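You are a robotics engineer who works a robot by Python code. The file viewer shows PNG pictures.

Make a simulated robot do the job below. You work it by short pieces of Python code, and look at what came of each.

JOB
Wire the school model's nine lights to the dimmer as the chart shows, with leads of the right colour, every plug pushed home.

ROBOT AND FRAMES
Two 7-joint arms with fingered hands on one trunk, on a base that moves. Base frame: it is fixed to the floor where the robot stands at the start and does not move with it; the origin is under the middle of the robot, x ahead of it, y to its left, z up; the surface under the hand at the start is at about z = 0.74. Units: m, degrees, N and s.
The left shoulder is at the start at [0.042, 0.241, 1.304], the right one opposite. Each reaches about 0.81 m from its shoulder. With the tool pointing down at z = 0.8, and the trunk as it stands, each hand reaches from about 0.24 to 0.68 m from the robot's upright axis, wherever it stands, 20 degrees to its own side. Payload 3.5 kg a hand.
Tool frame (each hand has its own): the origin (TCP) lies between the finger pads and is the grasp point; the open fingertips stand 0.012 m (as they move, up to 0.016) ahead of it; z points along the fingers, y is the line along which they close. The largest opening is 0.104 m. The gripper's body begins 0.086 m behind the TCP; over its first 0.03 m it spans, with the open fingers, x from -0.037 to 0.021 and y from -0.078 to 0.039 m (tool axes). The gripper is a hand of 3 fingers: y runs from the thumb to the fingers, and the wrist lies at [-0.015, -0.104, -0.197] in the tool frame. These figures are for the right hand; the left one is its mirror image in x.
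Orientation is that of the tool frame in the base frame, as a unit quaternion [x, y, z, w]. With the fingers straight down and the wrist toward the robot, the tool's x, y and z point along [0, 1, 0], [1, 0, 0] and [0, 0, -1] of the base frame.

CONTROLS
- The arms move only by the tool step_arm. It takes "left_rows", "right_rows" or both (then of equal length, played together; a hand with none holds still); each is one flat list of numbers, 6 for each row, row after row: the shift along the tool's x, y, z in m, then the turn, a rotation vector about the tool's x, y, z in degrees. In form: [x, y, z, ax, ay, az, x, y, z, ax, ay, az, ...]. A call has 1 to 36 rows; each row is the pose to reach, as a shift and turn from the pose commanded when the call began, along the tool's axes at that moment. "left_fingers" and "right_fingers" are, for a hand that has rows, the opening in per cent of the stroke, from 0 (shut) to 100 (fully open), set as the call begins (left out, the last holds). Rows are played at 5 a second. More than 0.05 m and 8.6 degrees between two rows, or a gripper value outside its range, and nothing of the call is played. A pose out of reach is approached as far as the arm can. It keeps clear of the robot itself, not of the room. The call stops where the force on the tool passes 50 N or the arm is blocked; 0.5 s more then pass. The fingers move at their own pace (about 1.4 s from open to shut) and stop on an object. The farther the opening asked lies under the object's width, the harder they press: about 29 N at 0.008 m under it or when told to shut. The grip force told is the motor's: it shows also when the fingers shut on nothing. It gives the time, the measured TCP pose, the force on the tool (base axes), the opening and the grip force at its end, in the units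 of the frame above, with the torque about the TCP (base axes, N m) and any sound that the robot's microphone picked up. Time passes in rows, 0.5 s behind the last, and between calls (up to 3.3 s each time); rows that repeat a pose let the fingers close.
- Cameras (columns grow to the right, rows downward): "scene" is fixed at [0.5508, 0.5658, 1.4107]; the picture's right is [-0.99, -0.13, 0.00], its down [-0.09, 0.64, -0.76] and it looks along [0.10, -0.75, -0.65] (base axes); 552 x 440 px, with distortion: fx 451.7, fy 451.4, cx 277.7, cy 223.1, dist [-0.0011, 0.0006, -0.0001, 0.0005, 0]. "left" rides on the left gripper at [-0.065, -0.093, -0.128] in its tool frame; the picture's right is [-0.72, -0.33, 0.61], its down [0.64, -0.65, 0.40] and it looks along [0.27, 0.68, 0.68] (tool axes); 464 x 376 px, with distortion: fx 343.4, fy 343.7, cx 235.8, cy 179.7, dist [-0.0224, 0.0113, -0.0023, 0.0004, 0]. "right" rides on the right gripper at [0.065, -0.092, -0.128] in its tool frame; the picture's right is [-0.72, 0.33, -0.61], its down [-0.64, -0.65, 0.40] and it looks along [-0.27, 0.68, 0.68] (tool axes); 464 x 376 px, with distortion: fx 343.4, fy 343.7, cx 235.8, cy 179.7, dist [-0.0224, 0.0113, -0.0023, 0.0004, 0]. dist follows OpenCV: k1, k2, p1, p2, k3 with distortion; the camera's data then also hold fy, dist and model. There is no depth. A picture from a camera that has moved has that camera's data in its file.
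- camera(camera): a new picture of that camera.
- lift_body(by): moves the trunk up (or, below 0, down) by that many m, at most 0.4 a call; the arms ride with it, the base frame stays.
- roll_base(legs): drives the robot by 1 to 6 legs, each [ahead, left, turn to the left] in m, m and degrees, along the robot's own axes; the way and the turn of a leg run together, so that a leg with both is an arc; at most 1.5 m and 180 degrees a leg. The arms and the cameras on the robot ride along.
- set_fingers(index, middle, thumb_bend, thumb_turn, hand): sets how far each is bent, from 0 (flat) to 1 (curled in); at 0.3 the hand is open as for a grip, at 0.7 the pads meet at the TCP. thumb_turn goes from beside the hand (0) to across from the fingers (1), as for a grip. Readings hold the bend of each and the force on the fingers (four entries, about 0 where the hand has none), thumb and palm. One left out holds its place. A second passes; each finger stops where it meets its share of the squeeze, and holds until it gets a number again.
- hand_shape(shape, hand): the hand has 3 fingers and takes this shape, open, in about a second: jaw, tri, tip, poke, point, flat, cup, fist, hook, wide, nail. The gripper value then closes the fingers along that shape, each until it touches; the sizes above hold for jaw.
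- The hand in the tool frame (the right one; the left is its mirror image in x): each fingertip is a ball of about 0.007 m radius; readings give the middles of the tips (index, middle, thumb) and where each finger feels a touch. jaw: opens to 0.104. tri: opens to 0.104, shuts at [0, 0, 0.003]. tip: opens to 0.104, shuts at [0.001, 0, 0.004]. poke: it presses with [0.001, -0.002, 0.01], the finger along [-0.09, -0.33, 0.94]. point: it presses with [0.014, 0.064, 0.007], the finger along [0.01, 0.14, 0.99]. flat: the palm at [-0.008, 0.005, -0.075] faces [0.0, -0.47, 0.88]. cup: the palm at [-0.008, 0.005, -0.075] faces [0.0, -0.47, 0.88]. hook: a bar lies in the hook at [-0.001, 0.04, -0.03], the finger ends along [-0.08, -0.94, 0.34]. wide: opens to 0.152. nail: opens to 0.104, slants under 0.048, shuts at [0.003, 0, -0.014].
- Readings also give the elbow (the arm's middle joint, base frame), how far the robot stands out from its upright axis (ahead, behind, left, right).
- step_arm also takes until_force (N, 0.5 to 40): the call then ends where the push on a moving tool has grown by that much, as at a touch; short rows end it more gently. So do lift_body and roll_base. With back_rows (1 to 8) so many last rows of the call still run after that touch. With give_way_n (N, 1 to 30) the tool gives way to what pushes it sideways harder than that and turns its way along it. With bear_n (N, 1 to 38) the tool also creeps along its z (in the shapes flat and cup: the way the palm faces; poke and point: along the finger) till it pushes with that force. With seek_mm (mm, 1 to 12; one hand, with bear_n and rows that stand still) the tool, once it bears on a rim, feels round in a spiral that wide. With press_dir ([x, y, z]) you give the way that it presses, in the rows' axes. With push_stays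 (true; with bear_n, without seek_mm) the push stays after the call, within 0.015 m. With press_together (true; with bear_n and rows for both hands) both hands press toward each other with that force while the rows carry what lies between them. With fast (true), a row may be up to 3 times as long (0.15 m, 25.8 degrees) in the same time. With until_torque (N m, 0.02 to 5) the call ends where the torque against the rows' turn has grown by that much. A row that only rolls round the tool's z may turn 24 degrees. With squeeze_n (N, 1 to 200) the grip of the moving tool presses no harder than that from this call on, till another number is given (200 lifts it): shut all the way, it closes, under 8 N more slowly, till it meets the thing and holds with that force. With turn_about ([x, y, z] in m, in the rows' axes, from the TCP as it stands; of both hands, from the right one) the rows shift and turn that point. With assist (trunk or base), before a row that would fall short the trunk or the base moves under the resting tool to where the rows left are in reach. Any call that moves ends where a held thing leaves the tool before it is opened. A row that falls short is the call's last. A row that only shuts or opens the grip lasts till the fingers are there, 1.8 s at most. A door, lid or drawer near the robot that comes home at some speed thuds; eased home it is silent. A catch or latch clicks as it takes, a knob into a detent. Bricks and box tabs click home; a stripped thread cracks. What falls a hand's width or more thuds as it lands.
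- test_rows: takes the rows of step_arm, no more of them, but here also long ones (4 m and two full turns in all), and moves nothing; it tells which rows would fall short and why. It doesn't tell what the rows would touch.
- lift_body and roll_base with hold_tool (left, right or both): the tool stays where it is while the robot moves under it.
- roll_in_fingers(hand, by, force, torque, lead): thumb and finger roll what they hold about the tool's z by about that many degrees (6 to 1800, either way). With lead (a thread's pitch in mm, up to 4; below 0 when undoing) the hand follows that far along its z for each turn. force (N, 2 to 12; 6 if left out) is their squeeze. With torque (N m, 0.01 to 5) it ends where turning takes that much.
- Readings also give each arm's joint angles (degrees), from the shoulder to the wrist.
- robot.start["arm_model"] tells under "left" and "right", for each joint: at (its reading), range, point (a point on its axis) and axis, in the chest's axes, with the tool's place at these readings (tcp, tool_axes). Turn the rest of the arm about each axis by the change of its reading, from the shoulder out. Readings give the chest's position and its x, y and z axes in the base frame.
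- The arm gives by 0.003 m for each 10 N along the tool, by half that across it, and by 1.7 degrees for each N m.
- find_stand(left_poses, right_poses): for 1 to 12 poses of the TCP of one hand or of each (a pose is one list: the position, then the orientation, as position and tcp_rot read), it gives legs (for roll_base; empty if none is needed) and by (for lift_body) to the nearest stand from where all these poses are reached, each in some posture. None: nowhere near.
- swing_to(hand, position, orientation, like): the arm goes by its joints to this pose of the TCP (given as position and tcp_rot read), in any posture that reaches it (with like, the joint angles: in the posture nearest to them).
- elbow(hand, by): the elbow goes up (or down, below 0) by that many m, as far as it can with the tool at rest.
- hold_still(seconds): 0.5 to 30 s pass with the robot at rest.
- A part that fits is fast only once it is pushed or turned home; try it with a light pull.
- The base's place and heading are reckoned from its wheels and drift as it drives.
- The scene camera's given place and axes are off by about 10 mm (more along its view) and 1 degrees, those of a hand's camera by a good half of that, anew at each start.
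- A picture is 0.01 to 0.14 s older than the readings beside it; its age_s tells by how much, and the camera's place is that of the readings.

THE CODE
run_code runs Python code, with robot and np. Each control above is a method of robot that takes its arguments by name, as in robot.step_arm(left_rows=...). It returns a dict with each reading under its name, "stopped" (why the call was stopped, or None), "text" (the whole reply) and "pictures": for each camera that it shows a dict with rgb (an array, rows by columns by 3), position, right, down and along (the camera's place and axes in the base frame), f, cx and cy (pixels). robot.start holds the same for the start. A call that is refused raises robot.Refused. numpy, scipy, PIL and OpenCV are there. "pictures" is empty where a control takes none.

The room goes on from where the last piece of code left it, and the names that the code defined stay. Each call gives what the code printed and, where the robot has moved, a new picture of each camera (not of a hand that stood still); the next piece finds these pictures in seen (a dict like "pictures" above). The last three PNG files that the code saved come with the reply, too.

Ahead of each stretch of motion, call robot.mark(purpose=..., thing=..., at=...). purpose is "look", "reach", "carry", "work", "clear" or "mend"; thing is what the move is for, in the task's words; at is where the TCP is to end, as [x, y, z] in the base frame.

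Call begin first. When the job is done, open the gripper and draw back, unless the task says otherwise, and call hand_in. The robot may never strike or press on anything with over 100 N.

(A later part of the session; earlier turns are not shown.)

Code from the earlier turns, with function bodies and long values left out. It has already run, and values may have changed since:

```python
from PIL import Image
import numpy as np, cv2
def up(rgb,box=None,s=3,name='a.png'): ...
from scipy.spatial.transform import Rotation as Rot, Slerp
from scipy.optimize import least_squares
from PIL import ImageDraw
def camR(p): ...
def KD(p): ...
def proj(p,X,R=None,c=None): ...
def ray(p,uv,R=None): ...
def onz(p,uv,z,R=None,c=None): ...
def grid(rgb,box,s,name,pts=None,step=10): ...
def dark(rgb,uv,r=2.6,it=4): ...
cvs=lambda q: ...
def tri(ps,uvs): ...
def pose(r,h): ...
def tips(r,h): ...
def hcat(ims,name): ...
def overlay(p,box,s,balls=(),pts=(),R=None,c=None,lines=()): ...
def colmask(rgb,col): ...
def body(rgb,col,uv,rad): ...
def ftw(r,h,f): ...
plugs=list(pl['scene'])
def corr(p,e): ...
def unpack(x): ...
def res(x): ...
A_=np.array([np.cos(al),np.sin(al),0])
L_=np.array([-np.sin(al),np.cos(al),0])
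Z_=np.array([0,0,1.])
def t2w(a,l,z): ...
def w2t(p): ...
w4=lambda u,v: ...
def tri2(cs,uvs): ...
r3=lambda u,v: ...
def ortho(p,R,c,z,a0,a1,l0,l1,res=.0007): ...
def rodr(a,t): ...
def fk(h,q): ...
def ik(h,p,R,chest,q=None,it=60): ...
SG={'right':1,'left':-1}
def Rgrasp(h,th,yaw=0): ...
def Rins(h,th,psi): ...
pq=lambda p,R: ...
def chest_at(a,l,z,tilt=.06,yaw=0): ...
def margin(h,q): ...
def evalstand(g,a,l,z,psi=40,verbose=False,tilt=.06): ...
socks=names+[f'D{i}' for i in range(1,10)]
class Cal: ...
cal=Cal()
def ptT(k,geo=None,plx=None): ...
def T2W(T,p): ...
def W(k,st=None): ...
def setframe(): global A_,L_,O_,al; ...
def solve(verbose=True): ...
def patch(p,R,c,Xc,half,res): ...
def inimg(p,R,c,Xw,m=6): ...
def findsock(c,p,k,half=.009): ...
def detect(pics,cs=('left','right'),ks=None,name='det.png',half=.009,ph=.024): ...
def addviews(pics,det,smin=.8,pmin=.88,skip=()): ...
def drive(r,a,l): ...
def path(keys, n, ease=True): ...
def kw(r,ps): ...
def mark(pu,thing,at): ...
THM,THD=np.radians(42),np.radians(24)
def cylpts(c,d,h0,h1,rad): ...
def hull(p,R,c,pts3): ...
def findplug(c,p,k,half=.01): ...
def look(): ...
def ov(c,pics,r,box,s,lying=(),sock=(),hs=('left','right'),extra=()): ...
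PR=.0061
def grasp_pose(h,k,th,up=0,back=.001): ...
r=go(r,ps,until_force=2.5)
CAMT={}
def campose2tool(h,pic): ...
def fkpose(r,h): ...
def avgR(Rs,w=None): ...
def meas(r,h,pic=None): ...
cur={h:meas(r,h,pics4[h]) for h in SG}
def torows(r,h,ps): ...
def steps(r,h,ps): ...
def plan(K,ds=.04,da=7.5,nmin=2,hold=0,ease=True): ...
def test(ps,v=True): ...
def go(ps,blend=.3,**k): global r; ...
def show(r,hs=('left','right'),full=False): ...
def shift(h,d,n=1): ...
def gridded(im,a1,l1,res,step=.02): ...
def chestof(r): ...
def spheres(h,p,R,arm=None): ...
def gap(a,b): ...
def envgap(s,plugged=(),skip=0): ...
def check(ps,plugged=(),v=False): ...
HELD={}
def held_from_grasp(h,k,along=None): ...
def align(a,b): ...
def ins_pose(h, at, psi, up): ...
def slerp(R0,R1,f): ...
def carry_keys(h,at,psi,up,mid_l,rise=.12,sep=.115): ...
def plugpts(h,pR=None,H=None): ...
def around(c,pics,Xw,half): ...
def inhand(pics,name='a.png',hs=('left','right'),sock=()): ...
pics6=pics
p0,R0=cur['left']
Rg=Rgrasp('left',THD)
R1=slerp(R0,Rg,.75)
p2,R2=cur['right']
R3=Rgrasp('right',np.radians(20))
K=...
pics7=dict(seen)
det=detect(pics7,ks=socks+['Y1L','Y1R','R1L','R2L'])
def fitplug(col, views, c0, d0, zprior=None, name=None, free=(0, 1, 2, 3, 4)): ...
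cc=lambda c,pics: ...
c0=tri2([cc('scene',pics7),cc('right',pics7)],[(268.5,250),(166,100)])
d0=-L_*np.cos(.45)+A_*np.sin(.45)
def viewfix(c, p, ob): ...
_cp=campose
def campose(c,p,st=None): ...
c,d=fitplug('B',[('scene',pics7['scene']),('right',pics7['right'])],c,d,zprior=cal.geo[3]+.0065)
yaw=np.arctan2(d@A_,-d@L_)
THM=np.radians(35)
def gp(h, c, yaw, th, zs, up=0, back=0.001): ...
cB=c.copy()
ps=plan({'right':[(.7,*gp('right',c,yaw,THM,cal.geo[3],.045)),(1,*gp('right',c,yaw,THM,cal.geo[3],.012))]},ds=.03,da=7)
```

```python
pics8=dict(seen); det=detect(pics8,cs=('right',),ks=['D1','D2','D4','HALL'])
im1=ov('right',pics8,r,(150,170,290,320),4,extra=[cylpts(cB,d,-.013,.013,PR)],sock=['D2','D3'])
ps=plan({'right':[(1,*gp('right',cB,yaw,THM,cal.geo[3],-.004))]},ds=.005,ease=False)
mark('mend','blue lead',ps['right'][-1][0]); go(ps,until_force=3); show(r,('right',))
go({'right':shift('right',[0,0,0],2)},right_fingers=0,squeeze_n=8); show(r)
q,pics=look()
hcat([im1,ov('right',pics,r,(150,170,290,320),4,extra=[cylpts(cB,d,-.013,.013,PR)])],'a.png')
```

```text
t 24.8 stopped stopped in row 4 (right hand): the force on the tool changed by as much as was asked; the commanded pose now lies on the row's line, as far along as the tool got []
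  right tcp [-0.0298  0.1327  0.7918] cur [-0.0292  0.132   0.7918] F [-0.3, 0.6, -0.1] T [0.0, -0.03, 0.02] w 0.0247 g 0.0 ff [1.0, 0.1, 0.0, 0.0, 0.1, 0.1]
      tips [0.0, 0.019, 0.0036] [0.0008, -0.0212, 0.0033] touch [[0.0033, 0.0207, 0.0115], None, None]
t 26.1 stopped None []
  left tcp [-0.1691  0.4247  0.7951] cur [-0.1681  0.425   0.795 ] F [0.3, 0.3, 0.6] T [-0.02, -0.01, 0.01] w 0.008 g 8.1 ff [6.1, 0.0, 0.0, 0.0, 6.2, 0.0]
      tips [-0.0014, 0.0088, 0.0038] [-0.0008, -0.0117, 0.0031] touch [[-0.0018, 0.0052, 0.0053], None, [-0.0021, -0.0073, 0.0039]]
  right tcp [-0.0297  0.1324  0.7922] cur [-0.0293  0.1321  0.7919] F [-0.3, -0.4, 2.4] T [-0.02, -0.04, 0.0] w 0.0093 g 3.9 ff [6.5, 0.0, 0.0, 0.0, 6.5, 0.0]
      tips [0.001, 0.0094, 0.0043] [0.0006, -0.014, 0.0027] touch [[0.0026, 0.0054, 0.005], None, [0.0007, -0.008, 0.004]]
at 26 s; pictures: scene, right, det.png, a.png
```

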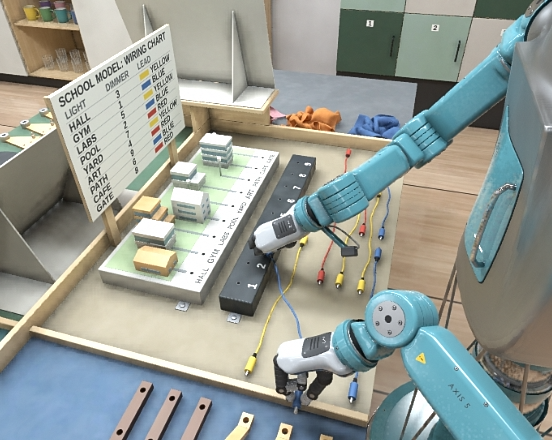

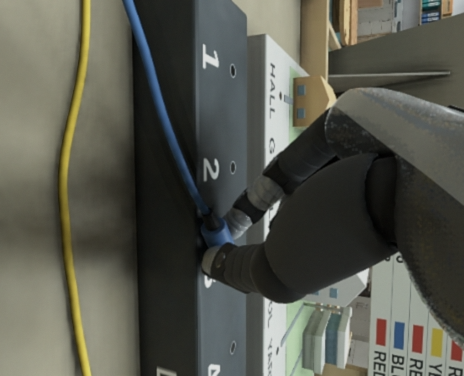

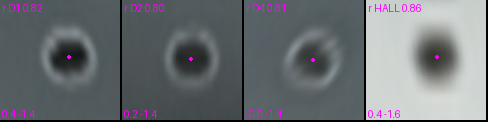

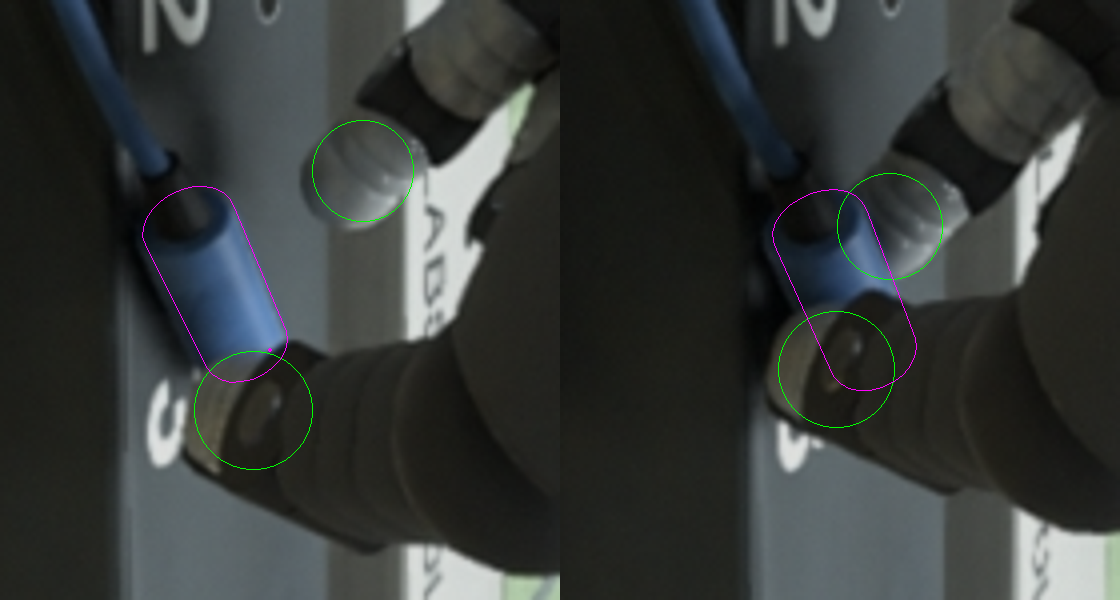

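```python
addviews(pics8,det,smin=.6); solve(False)
def held_at(h,c,dd):
    p,R=cur[h]; t=r[h+'_touch']; y=(t[0][1]+t[2][1])/2 if t and t[0] and t[2] else 0
    cc_=R.T@(((c-p)@dd)*dd-.0055*Z_); cc_[1]=y; HELD[h]=dict(c=cc_,d=R.T@dd,th=np.arccos(-R[2,2])); print(h,HELD[h])
dd=rodr(Z_,yaw)@(-L_); held_at('right',cB,dd)
ZS=.780
def SK(k): p=W(k); p[2]=ZS; return p
pR,RR=ins_pose('right',SK('POOL'),45,.022); pL,RL=ins_pose('left',SK('D2'),50,.03)
p0,R0=cur['right']; p1,R1=cur['left']
K={'right':[(.22,p0+.028*Z_,slerp(R0,RR,.08)),(.6,t2w(.03,.075,.878),slerp(R0,RR,.7)),(.83,pR+.028*Z_-.003*A_,RR),(1,pR,RR)],
   'left':[(.22,t2w(-.14,.385,.83),slerp(R1,RL,.15)),(.6,t2w(-.05,.25,.875),slerp(R1,RL,.72)),(.83,pL+.025*Z_+.008*L_,RL),(1,pL,RL)]}
ps=plan(K,ds=.03,da=7); check(ps,v=True)
if test(ps):
    mark('carry','blue lead',ps['right'][-1][0]); go(ps); show(r,full=True)
    q,pics=look(); inhand(pics,sock=['POOL','D2']); det=detect(pics,ks=socks)
```

```text
right {'c': array([ 0.0001, -0.0013,  0.0066]), 'd': array([-0.8212,  0.0006,  0.5707]), 'th': np.float64(0.6073664294520262)}
hand gap [0.132 0.13  0.128 0.126 0.123 0.12  0.115 0.111 0.105 0.1   0.096 0.092 0.089 0.087 0.086 0.086 0.087 0.089 0.092 0.095 0.098 0.1   0.103 0.107 0.111 0.11
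 0.106 0.104 0.103 0.102 0.101 0.1   0.1   0.1   0.1  ] joint margin 8.4 env {'right': [(0.0035, 'box0'), (0.0253, 'box5'), (0.0389, 'box1')], 'left': [(0.0249, 'box11'), (0.0444, 'box12'), (0.0479, 'box0')]}
spread [0.322 0.319 0.316 0.312 0.307 0.301 0.295 0.288 0.28  0.271 0.262 0.254 0.246 0.238 0.23  0.222 0.215 0.208 0.201 0.194 0.187 0.181 0.175 0.17  0.165 0.162
 0.16  0.159 0.158 0.157 0.156 0.156 0.155 0.155 0.156]
35 rows: every row is in reach
t 33.6 stopped None []
  left tcp [-0.0033  0.1719  0.8362] cur [-0.0029  0.1725  0.8361] F [-0.9, 0.2, 0.1] T [0.01, 0.02, 0.02] w 0.0082 g 7.9 ff [6.1, 0.0, 0.0, 0.0, 6.0, 0.1]
      tips [-0.0014, 0.0088, 0.0038] [-0.0008, -0.0117, 0.0031] touch [[-0.0022, 0.0053, 0.0043], None, [-0.0018, -0.0067, 0.0037]]
      q [11.7, 6.8, -40.4, 96.6, -41.7, -38.5, 128.6] elbow [-0.417  0.426  0.904]
  right tcp [0.0938 0.051  0.8294] cur [0.094  0.0513 0.8282] F [0.8, -0.6, -0.2] T [0.03, -0.01, 0.0] w 0.008 g 3.3 ff [2.8, 0.1, 0.0, 0.0, 2.7, 0.1]
      tips [0.001, 0.0094, 0.0043] [0.0006, -0.014, 0.0027] touch [[0.0023, 0.0042, 0.0051], None, [0.0012, -0.0079, 0.0061]]
      q [23.7, 11.6, -28.6, 87.6, -17.2, -41.9, 107.1] elbow [-0.351 -0.119  0.925]
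at 34 s; pictures: scene, right, left, a.png, det.png
```

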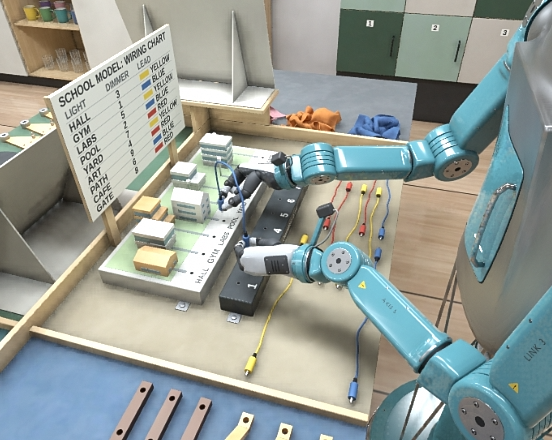

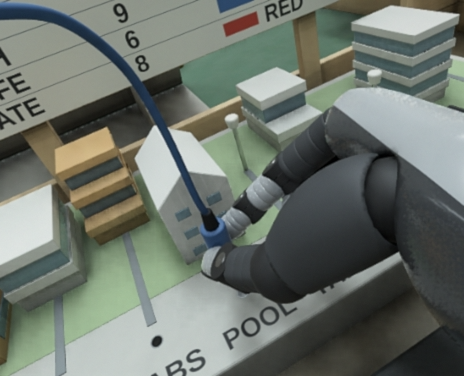

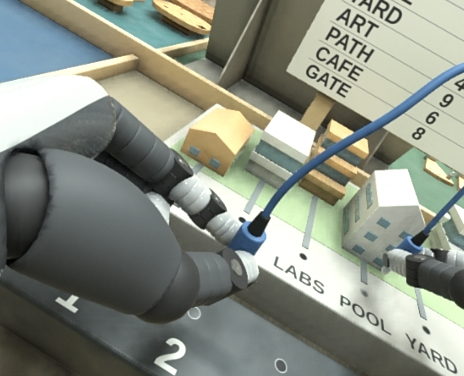

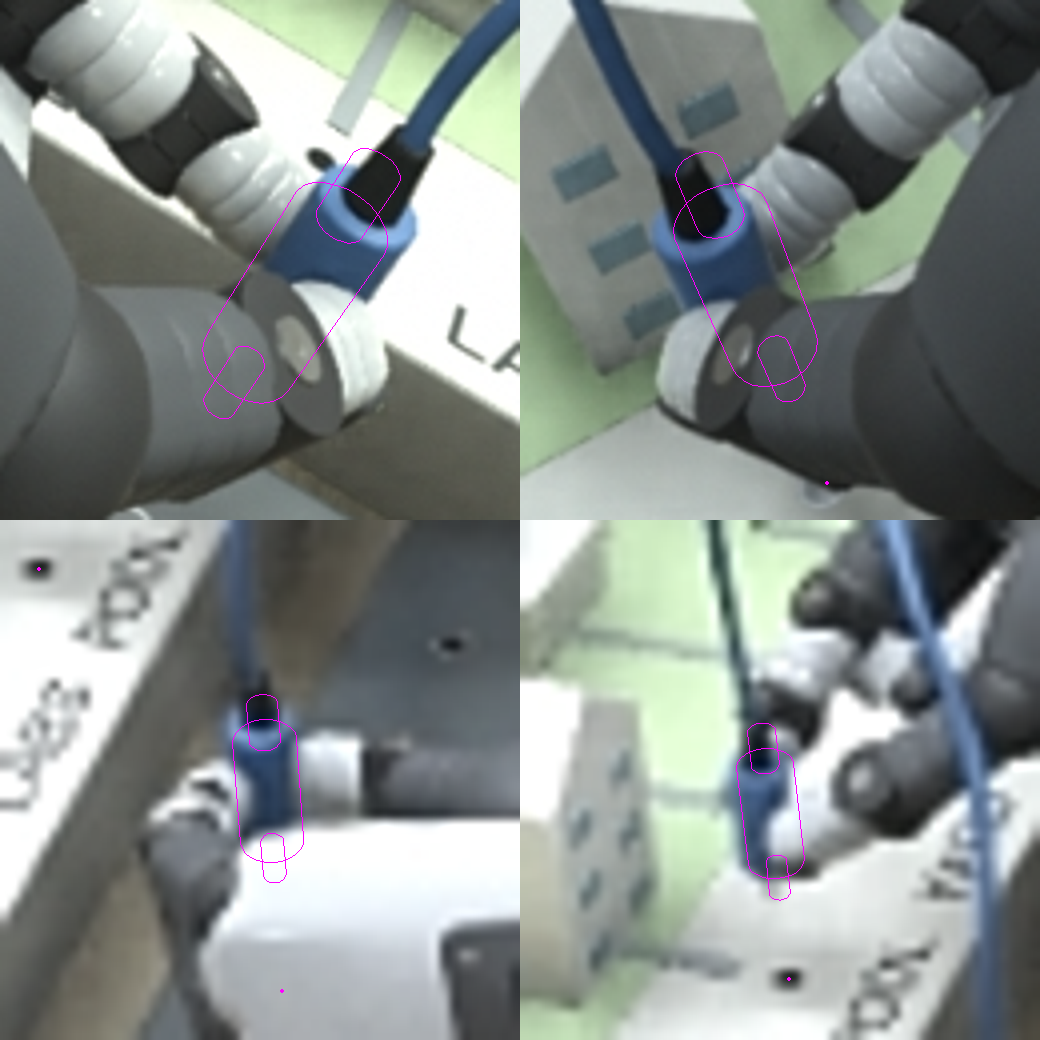

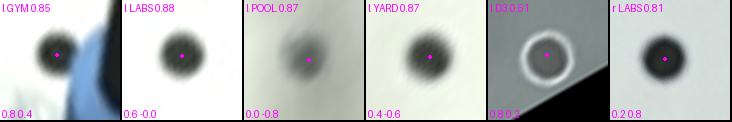

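```python
pics9=pics; addviews(pics9,det,smin=.6,skip=('lGYM',)); solve()
for v in cal.views[-2:]: print(viewfix(v['cam'],v['p'],v['obs'])*1e3)
hcat([ov('left',pics9,r,(375,220,445,300),9,extra=plugpts('right'),hs=(),sock=['POOL']),ov('left',pics9,r,(375,220,445,300),9,hs=())],'a.png')
grid(pics9['scene']['rgb'],(205,185,245,230),20,'b.png',step=5)
grid(pics9['right']['rgb'],(190,195,250,275),12,'c.png',step=5)
print(Image.open('b.png').size)
```

```text
chi2 85.5 305 geo [ 0.097   0.0002  0.056   0.7789  0.747  -0.0003] [0.0002 0.0002 0.0001 0.0006 0.0006 0.0009]
T [ 0.6848 -0.212  -0.1396] [0.0007 0.0004 0.0016]
E {'scene': array([ 0.0021,  0.012 , -0.0151,  0.0199, -0.0173,  0.0003]), 'left': array([ 0.0031,  0.0021,  0.0091, -0.0034,  0.0116, -0.0074]), 'right': array([ 0.0009,  0.0029, -0.0054, -0.0038,  0.0007,  0.0019])}
  right 7 mean [-1.24 -0.2 ] sd [0.23 0.07]
  right 4 mean [ 0.07 -1.19] sd [0.07 0.09]
  left 3 mean [-0.28 -0.18] sd [0.28 0.38]
  right 1 mean [ 0.54 -0.19] sd [0. 0.]
[ 0.3349 -0.0489 -0.2824 -0.086   0.0404  0.2083]
[-0.0444 -0.2436 -0.0643 -0.1778  0.0642 -0.119 ]
(800, 900)
at 34 s; pictures: a.png, b.png, c.png
```

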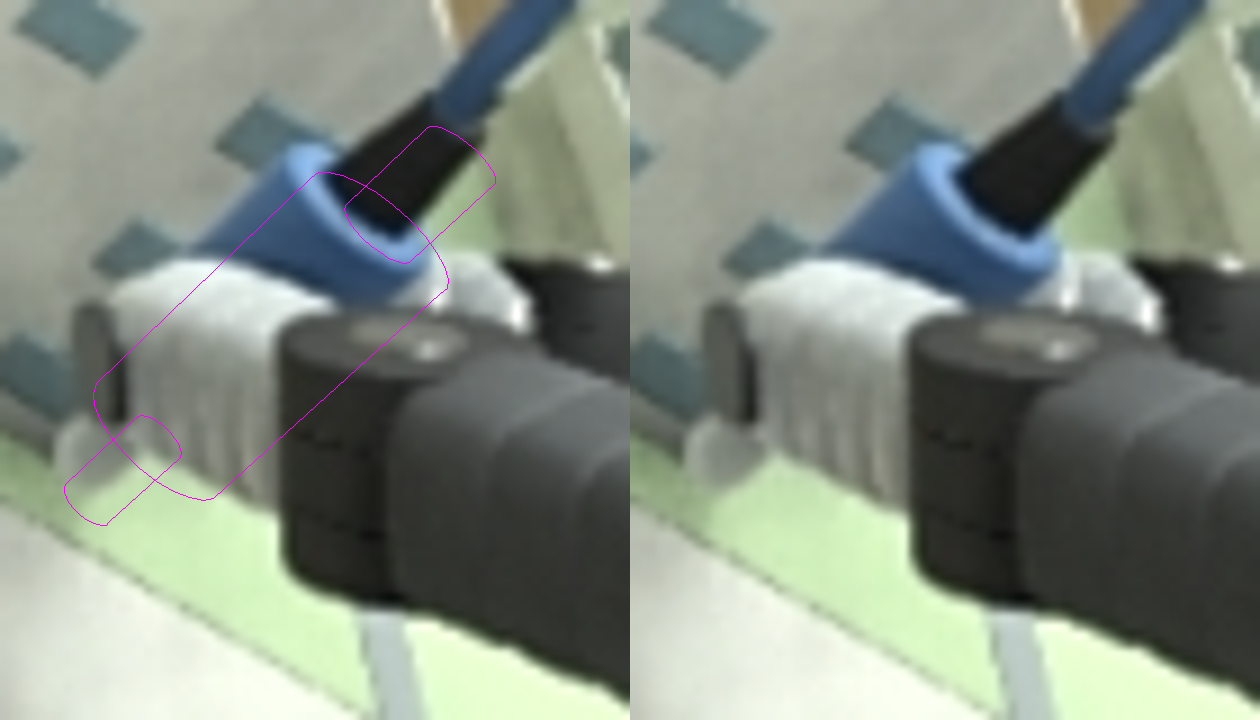

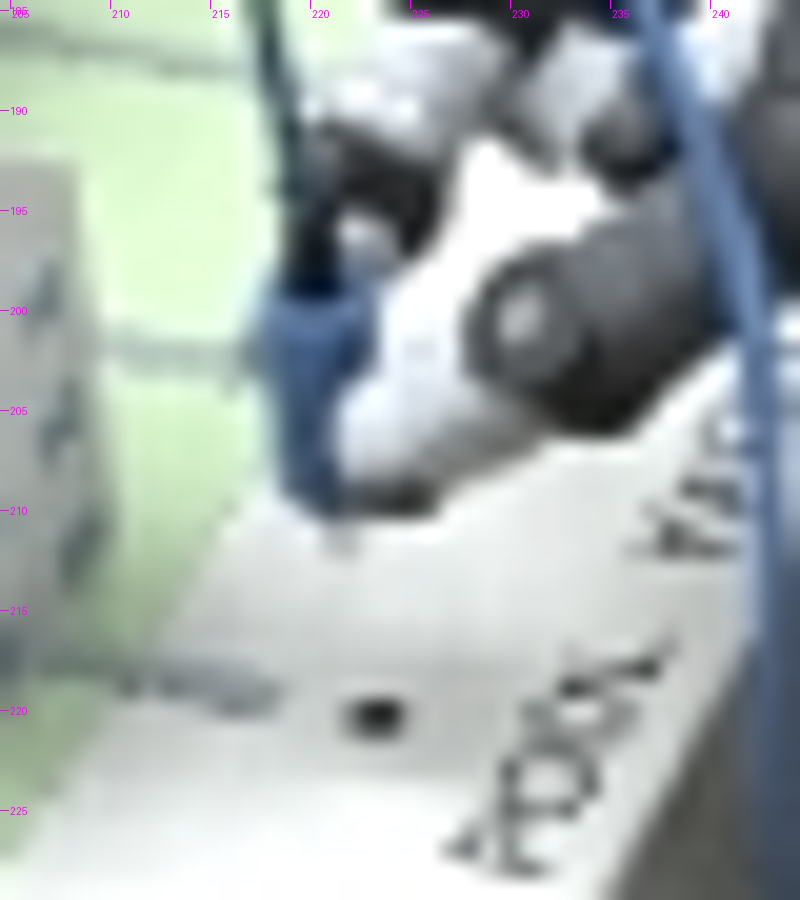

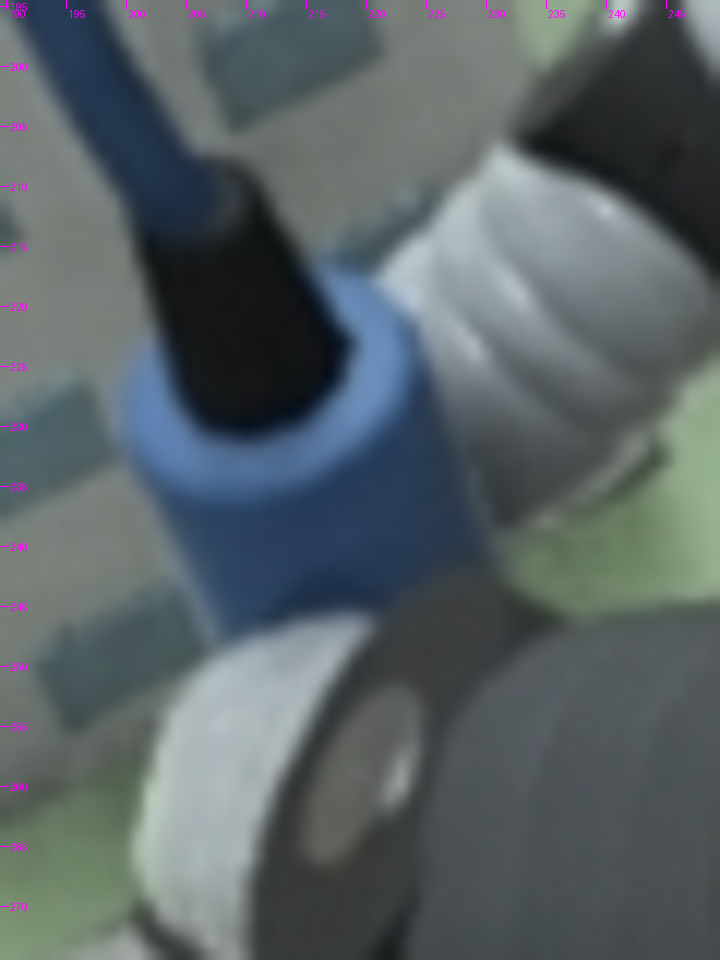

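```python
def fitaxis(h,pics,feats,wprior=1.):
    # feats: (cam, distance along the axis from the body's middle toward the pin, uv, sigma)
    p,R=cur[h]; H=HELD[h]; c0=p+R@H['c']; d0=R@H['d']; e1=R[:,1]; e2=np.cross(d0,e1)
    def cd(x): d=d0+x[3]*e1+x[4]*e2; return c0+x[:3],d/np.linalg.norm(d)
    def f(x):
        c,d=cd(x); return np.concatenate([(proj(pics[cam],c+s*d,*campose(cam,pics[cam]))[0]-uv)/sg for cam,s,uv,sg in feats]+[x[:3]/.004*wprior,x[3:]/.08*wprior])
    s=least_squares(f,np.zeros(5),x_scale=.001); c,d=cd(s.x)
    print(h,'res',s.fun[:-5].round(1),'dc(tool)',R.T@s.x[:3]*1e3,'tilt',np.degrees(s.x[3:]).round(1),'pin tip',w2t(c+.022*d))
    return c,d
grid(pics9['left']['rgb'],(220,195,280,275),12,'c.png',step=5)
grid(pics9['scene']['rgb'],(225,225,265,265),20,'b.png',step=5)
cR,dR=fitaxis('right',pics9,[('right',-.013,(211.8,226),.5),('left',-.013,(415.1,242.3),.7),('scene',-.013,(220.3,199),.7),('right',-.022,(205.6,211),.7),('left',-.022,(425.3,231.9),.7),('left',.02,(384.8,270),.7),('scene',.02,(221.6,211.3),.7)])
print(w2t(tri2([cc('right',pics9),cc('left',pics9)],[(211.8,226),(415.1,242.3)])),w2t(tri2([cc('scene',pics9),cc('left',pics9)],[(221.6,211.3),(384.8,270)])),ptT('POOL'))
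print('cur',w2t(cur['right'][0]),'from cam',w2t(pics9['right']['position']-cur['right'][1]@CAMT['right'][0]))
```

```text
right res [-1.6 -1.9  0.9 -0.4  0.2 -0.1  0.3  1.5 -0.4  2.3 -0.5  1.   0.4 -0. ] dc(tool) [ 2.3331 -1.2907  0.4679] tilt [-1.1 -0.3] pin tip [0.097  0.0583 0.8042]
[0.0974 0.0577 0.8385] [0.0978 0.0582 0.8062] [0.097  0.0562 0.7789]
cur [0.094  0.051  0.8282] from cam [0.0943 0.0522 0.8268]
at 34 s; pictures: c.png, b.png
```

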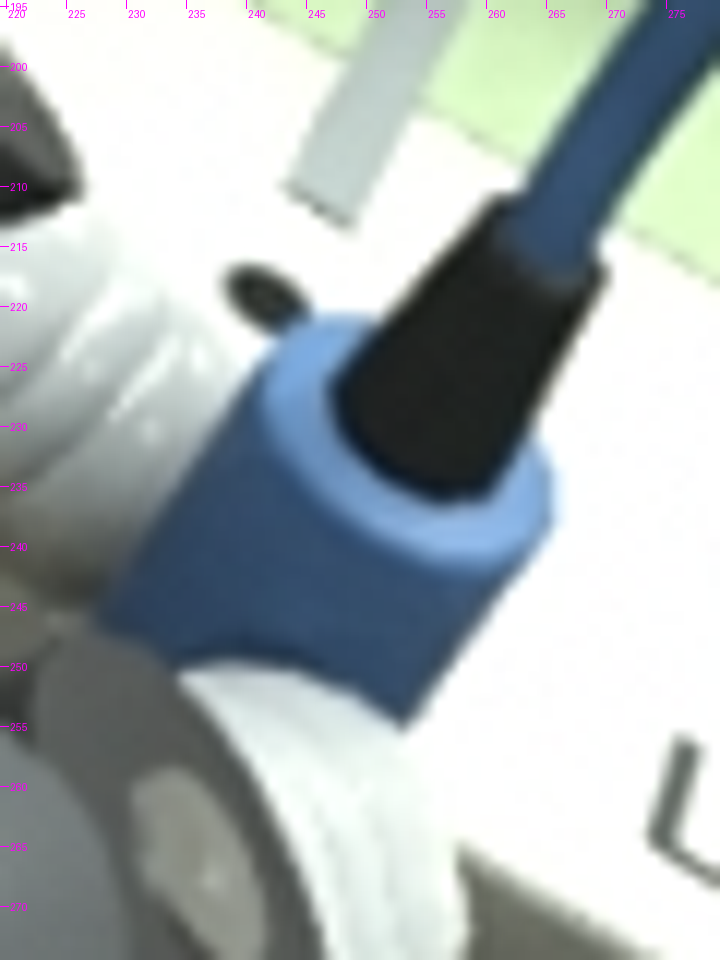

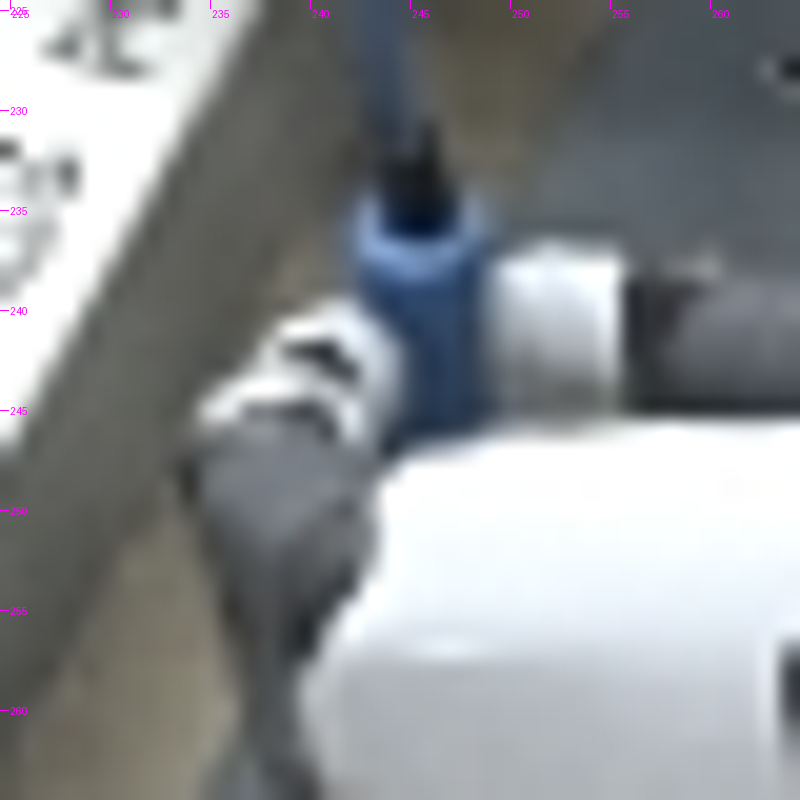

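```python
cL,dL=fitaxis('left',pics9,[('left',-.013,(253.5,231.3),.5),('scene',-.013,(245.5,235.5),.7),('left',-.022,(265,214.3),.7)]); print(ptT('D2'))
def setheld(h,c,d):
    p,R=cur[h]; HELD[h]=dict(c=R.T@(c-p),d=R.T@d,th=HELD[h]['th'])
setheld('right',cR,dR); setheld('left',cL,dL); print(HELD)
def tip_of(h,pR=None):
    p,R=pR or cur[h]; return p+R@(HELD[h]['c']+.022*HELD[h]['d'])
def over(h,k,up):
    return cur[h][0]+SK(k)+up*Z_-tip_of(h),cur[h][1]
ps=plan({'right':[(.6,*over('right','POOL',.008)),(1,*over('right','POOL',-.009))]},ds=.004,ease=False)
mark('work','blue lead plug into POOL',ps['right'][-1][0]); go(ps,until_force=2.5); show(r); print('tip',w2t(tip_of('right')))
q,pics=look(); inhand(pics,sock=['POOL','D2'])
ov('left',pics,r,(330,230,430,320),9,extra=plugpts('right'),hs=(),sock=['POOL']).save('b.png')
```

```text
left res [ 0.9 -1.3  0.4  0.1 -1.2  1.8] dc(tool) [-3.5046 -1.7738 -1.3757] tilt [-6.2 -6.7] pin tip [-0.0047  0.1666  0.8141]
[0.     0.1679 0.7789]
{'right': {'c': array([ 0.0024, -0.0026,  0.0071]), 'd': array([-0.8182, -0.0184,  0.5747]), 'th': np.float64(0.6073664294520262)}, 'left': {'c': array([-0.002 , -0.0028,  0.0053]), 'd': array([ 0.9487, -0.1063,  0.2979]), 'th': np.float64(0.41996481127183266)}}
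t 36.6 stopped stopped in row 12 (right hand): the force on the tool changed by as much as was asked; the commanded pose now lies on the row's line, as far along as the tool got []
  left tcp [-0.0029  0.1717  0.8367] cur [-0.0028  0.1723  0.8361] F [-0.1, 0.0, -0.2] T [0.0, 0.0, 0.03] w 0.0082 g 7.9 ff [6.0, 0.0, 0.1, 0.1, 6.0, 0.1]
      tips [-0.0014, 0.0088, 0.0038] [-0.0009, -0.0126, 0.0022] touch [[-0.002, 0.0047, 0.0057], None, [-0.0016, -0.0071, 0.0051]]
  right tcp [0.0941 0.0497 0.8016] cur [0.094  0.0492 0.8016] F [0.1, -0.2, -1.0] T [0.0, 0.01, 0.01] w 0.0059 g 5.0 ff [0.0, 0.0, 0.1, 0.1, 0.0, 0.0]
      tips [0.002, 0.0044, 0.0028] [-0.0003, -0.0083, 0.0008] touch None
tip [0.097  0.0564 0.7775]
at 37 s; pictures: scene, right, a.png, b.png
```

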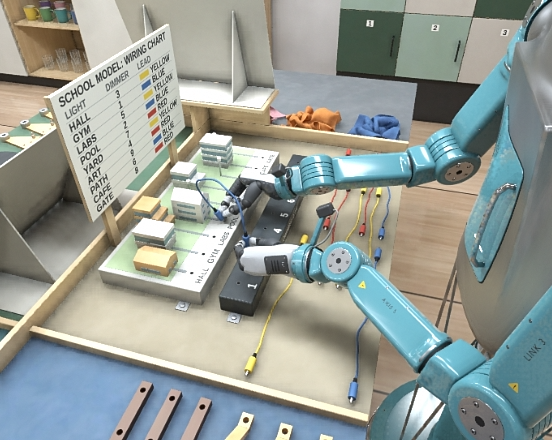

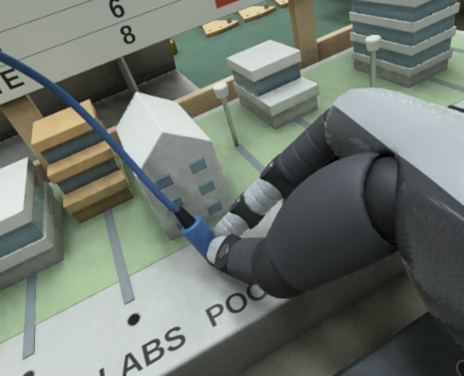

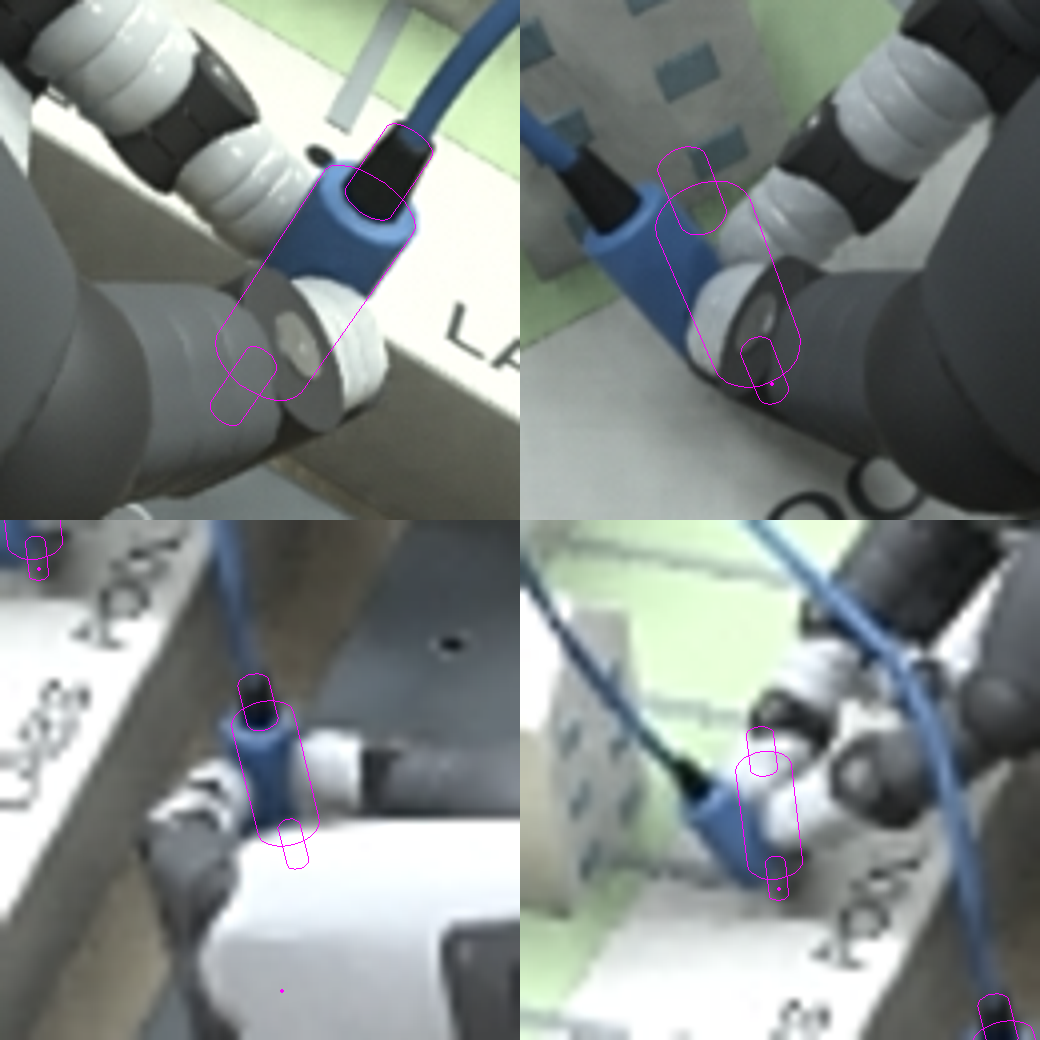

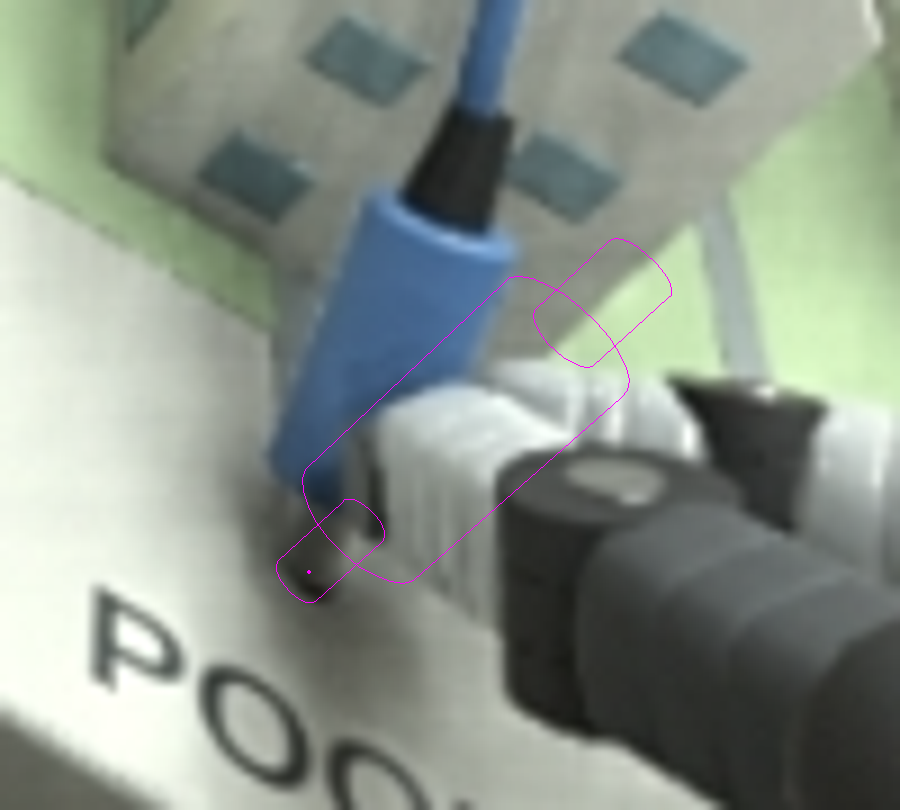

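```python
pics10=pics
det=detect(pics10,ks=['LABS','GYM','YARD','D3','D4','D5']); 
for c in det:
    ob={k:d['uv'] for k,d in det[c].items() if d['sc']>.7 and (c,k)!=('left','GYM')}
    if ob: print(c,list(ob),viewfix(c,pics10[c],ob)*1e3)
def fitfree(pics,feats,c0,d0,sp=.01,sd=.5,tipat=None):
    e1=np.cross(d0,[.9,.3,.1]); e1/=np.linalg.norm(e1); e2=np.cross(d0,e1)
    def cd(x): d=d0+x[3]*e1+x[4]*e2; return c0+x[:3],d/np.linalg.norm(d)
    def f(x):
        c,d=cd(x); o=[(proj(pics[cam],c+s*d,*campose(cam,pics[cam]))[0]-uv)/sg for cam,s,uv,sg in feats]+[x[:3]/sp,x[3:]/sd]
        if tipat is not None: o.append((c+.02*d-tipat)[:2]/.001)
        return np.concatenate(o)
    s=least_squares(f,np.zeros(5),x_scale=.001); c,d=cd(s.x); print('res',s.fun.round(1),'\nc',w2t(c),'d',np.array([d@A_,d@L_,d[2]]),'tilt',np.degrees(np.arccos(-d[2])).round(1),'tip',w2t(c+.022*d)); return c,d
l9=lambda u,v:(330+u/9-.5,230+v/9-.5)
b=around('right',pics10,cur['right'][0],65); r4=lambda u,v:(b[0]+(u-520)/4-.5,b[1]+v/4-.5)
c,d=fitfree(pics10,[('left',-.013,l9(443,222),.6),('left',-.023,l9(484,110),.6),('right',-.013,r4(622,215),.6),('right',-.023,r4(577,162),.6)],SK('POOL')+.02*Z_+.007*(A_+L_),np.array(-Z_-.4*(A_+L_))/1.15,tipat=SK('POOL'))
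def ppts(c,d): return [cylpts(c,d,-.013,.013,PR),cylpts(c,d,.013,.022,.0022),cylpts(c,d,-.023,-.013,.003)]
def triview(pics,c,d,name,cs=('left','right','scene'),sock=(),hs=()):
    ims=[]
    for k in cs:
        R,cc_=campose(k,pics[k]); hw=int(.033*pics[k]['f']/np.linalg.norm(c-cc_)); ims.append(ov(k,pics,r,around(k,pics,c,hw),230/hw,extra=ppts(c,d),hs=hs,sock=sock))
    hcat(ims,name)
triview(pics10,c,d,'a.png',sock=['POOL'])
```

```text
left ['LABS'] [-0.0602 -0.0188 -0.0657  0.0132  0.0943 -0.0391]
right ['LABS'] [ 0.5065 -0.0223  0.4221  0.0286 -0.5096 -0.0613]
res [-0.2  1.4 -0.1  2.4 -0.2 -0.3 -1.8 -1.2 -0.1 -0.2 -0.3 -0.2 -0.1  0.1  0.1] 
c [0.1036 0.0612 0.7973] d [-0.3253 -0.2429 -0.9139] tilt 24.0 tip [0.0964 0.0559 0.7772]
at 37 s; pictures: det.png, a.png
```

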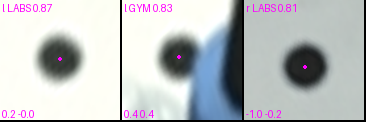

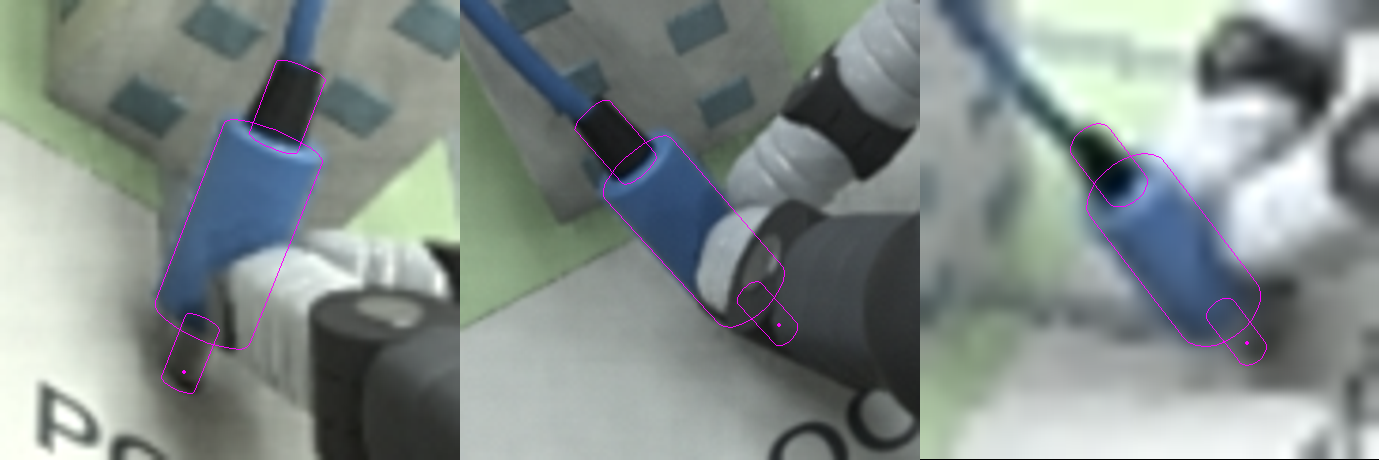

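```python
def deep_pose(h,c,d,th,psi,above=.002,deep=.004):
    R=align(-Z_,d)@Rins(h,th,np.radians(psi)); ct=np.array([0,-.001,deep])+above*(R.T@d)
    return (c-R@ct,R),dict(c=ct,d=R.T@d,th=th)
pR,H=deep_pose('right',c,d,np.radians(38),45)
ps=plan({'right':[(.25,cur['right'][0],cur['right'][1]),(1,*pR)]},ds=.004,da=6); check(ps)
if test(ps):
    mark('mend','blue lead plug in POOL',pR[0]); go(ps,right_fingers=24); show(r,('right',))
    q,pics=look(); triview(pics,c,d,'a.png',hs=('right',))
```

```text
hand gap 0.089 joint margin 21.7 env {'right': [(0.0086, 'box5'), (0.0115, 'box1'), (0.038, 'box0')], 'left': [(0.0479, 'box0'), (0.0688, 'box1'), (0.0859, 'box12')]}
8 rows: every row is in reach
t 39.4 stopped None []
  right tcp [0.1034 0.0596 0.8023] cur [0.1036 0.0595 0.8025] F [-0.8, -0.7, 0.4] T [0.0, 0.0, 0.02] w 0.0254 g 0.1 ff [0.1, 0.0, 0.1, 0.1, 0.1, 0.0]
      tips [-0.0001, 0.0197, 0.0042] [0.0009, -0.021, 0.0031] touch None
at 39 s; pictures: scene, right, a.png
```

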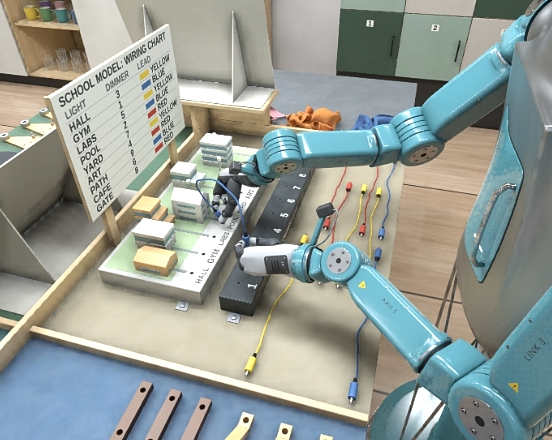

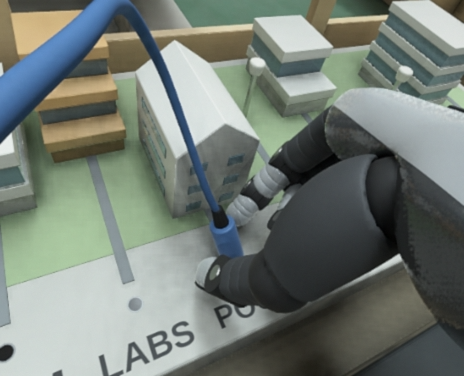

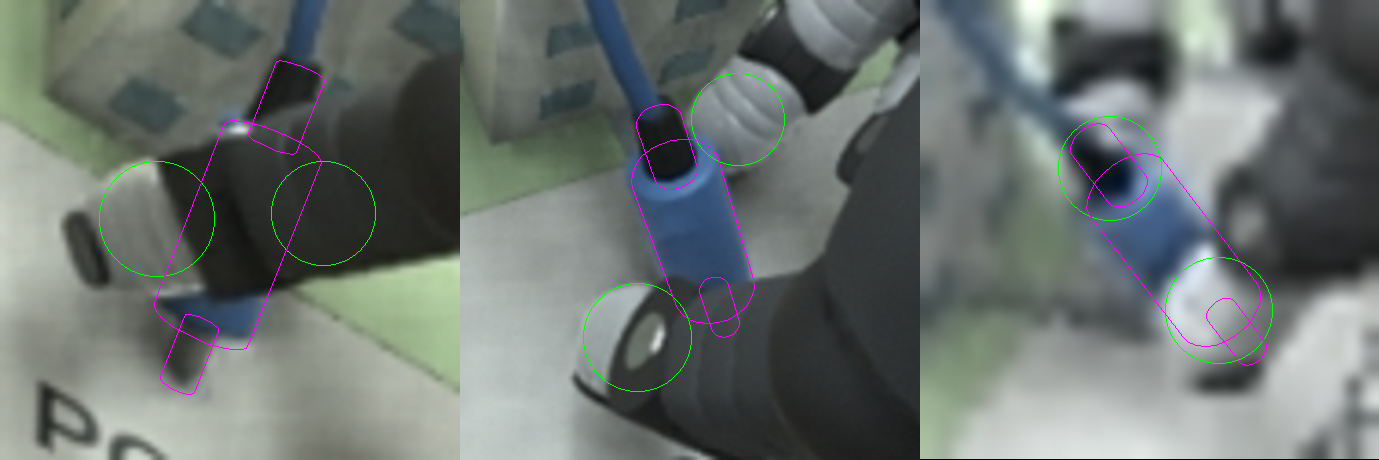

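```python
mark('mend','blue lead plug in POOL',cur['right'][0])
go({'right':shift('right',[0,0,0],2)},right_fingers=0,squeeze_n=14); show(r,('right',))
p,R=cur['right']; t=r['right_touch']; setheld('right',c,d); HELD['right']['th']=np.radians(38); HELD['right']['c'][1]=(t[0][1]+t[2][1])/2
tip=c+.022*d; tip[:2]=SK('POOL')[:2]
pU,RU=ins_pose('right',tip,45,0.0003)
Ra=slerp(R,RU,.5); pa=tip-Ra@(HELD['right']['c']+.022*HELD['right']['d'])
ps=plan({'right':[(.5,pa,Ra),(1,pU,RU)]},ds=.004,da=5)
mark('work','blue lead plug into POOL',pU); go(ps); show(r,('right',))
q,pics=look(); p,R=cur['right']; triview(pics,p+R@HELD['right']['c'],R@HELD['right']['d'],'a.png',sock=['POOL'])
```

```text
t 41.1 stopped None []
  right tcp [0.1036 0.0596 0.8024] cur [0.1036 0.0596 0.8025] F [-0.4, -0.2, -0.3] T [0.03, 0.02, 0.0] w 0.0113 g 6.7 ff [9.7, 0.0, 0.0, 0.1, 10.1, 0.1]
      tips [0.0014, 0.0115, 0.0037] [-0.0003, -0.0101, 0.0017] touch [[0.0012, 0.0068, 0.003], None, [0.0004, -0.0054, 0.0018]]
t 42.8 stopped None []
  right tcp [0.0948 0.0543 0.8031] cur [0.0944 0.0544 0.8036] F [-0.5, 0.2, 0.3] T [0.0, -0.05, -0.01] w 0.0114 g 6.1 ff [5.8, 0.1, 0.0, 0.0, 5.4, 0.0]
      tips [0.0007, 0.0117, 0.0043] [-0.0002, -0.0113, 0.0027] touch [[0.0003, 0.0072, 0.003], None, [0.0008, -0.0062, 0.0014]]
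at 43 s; pictures: scene, right, a.png
```

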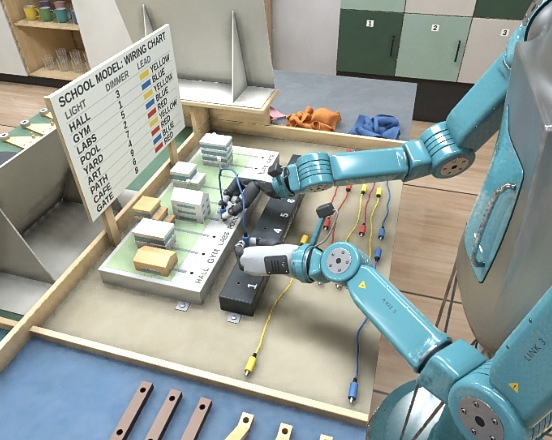

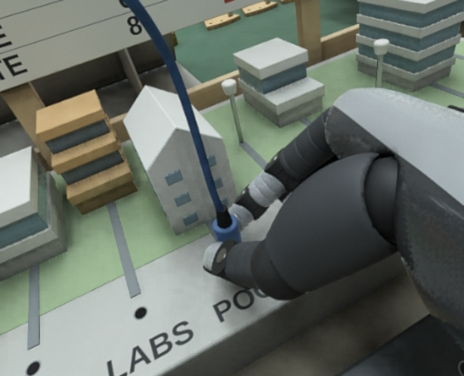

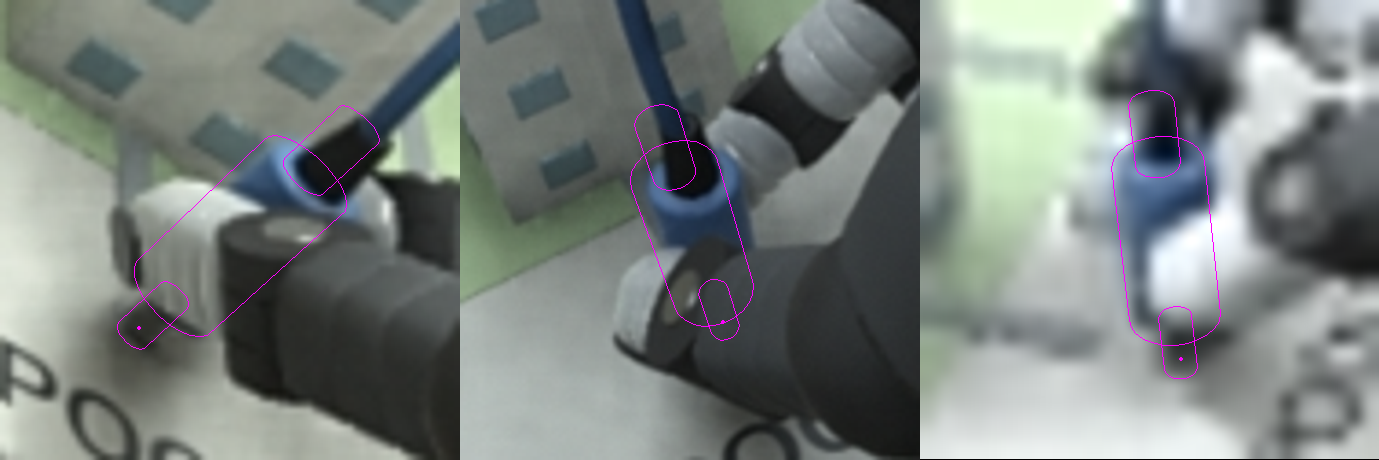

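```python
f_=A_*np.cos(np.radians(45))+L_*np.sin(np.radians(45))
p,R=cur['right']
ps={'right':[(p+.001*f_-z*Z_,R) for z in(.001,.003,.005,.007,.009)]}
mark('work','blue lead plug into POOL',ps['right'][-1][0]); go(ps,until_force=7,right_fingers=0,squeeze_n=14); show(r,('right',)); print(r['text'][-400:])
q,pics=look(); p,R=cur['right']; triview(pics,SK('POOL')+.012*Z_,-Z_,'a.png',sock=['POOL'])
```

```text
!! off by right [1.1823 0.6462 4.2895]
t 44.2 stopped None []
  right tcp [0.0962 0.0559 0.7989] cur [0.0954 0.0554 0.7959] F [-0.9, -0.9, 6.6] T [-0.01, -0.01, -0.03] w 0.0113 g 14.3 ff [13.3, 0.0, 0.0, 0.1, 12.8, 0.0]
      tips [0.0009, 0.0108, 0.0024] [0.0021, -0.0102, 0.0017] touch [[0.0015, 0.0071, 0.0029], None, [0.0017, -0.0045, 0.0023]]
11.5, -32.2, 81.0, -19.7, -40.3, 110.9]
right_elbow: [0.3303, -0.2805, 0.9272]
right joints allow a turn about the tool's z of: [150.0, -120.0]
trunk travel left (down, up): [-0.3, 0.454]
robot x, y, heading: [0.1881, 0.0275, -7.4]
stands out: [0.645, 0.24, 0.322, 0.356]
chest position: [0.2309, 0.0225, 1.2066]
chest axes: [[0.983, -0.1331, -0.1268], [0.1342, 0.991, 0.0], [0.1257, -0.017, 0.9919]]
at 44 s; pictures: scene, right, a.png
```

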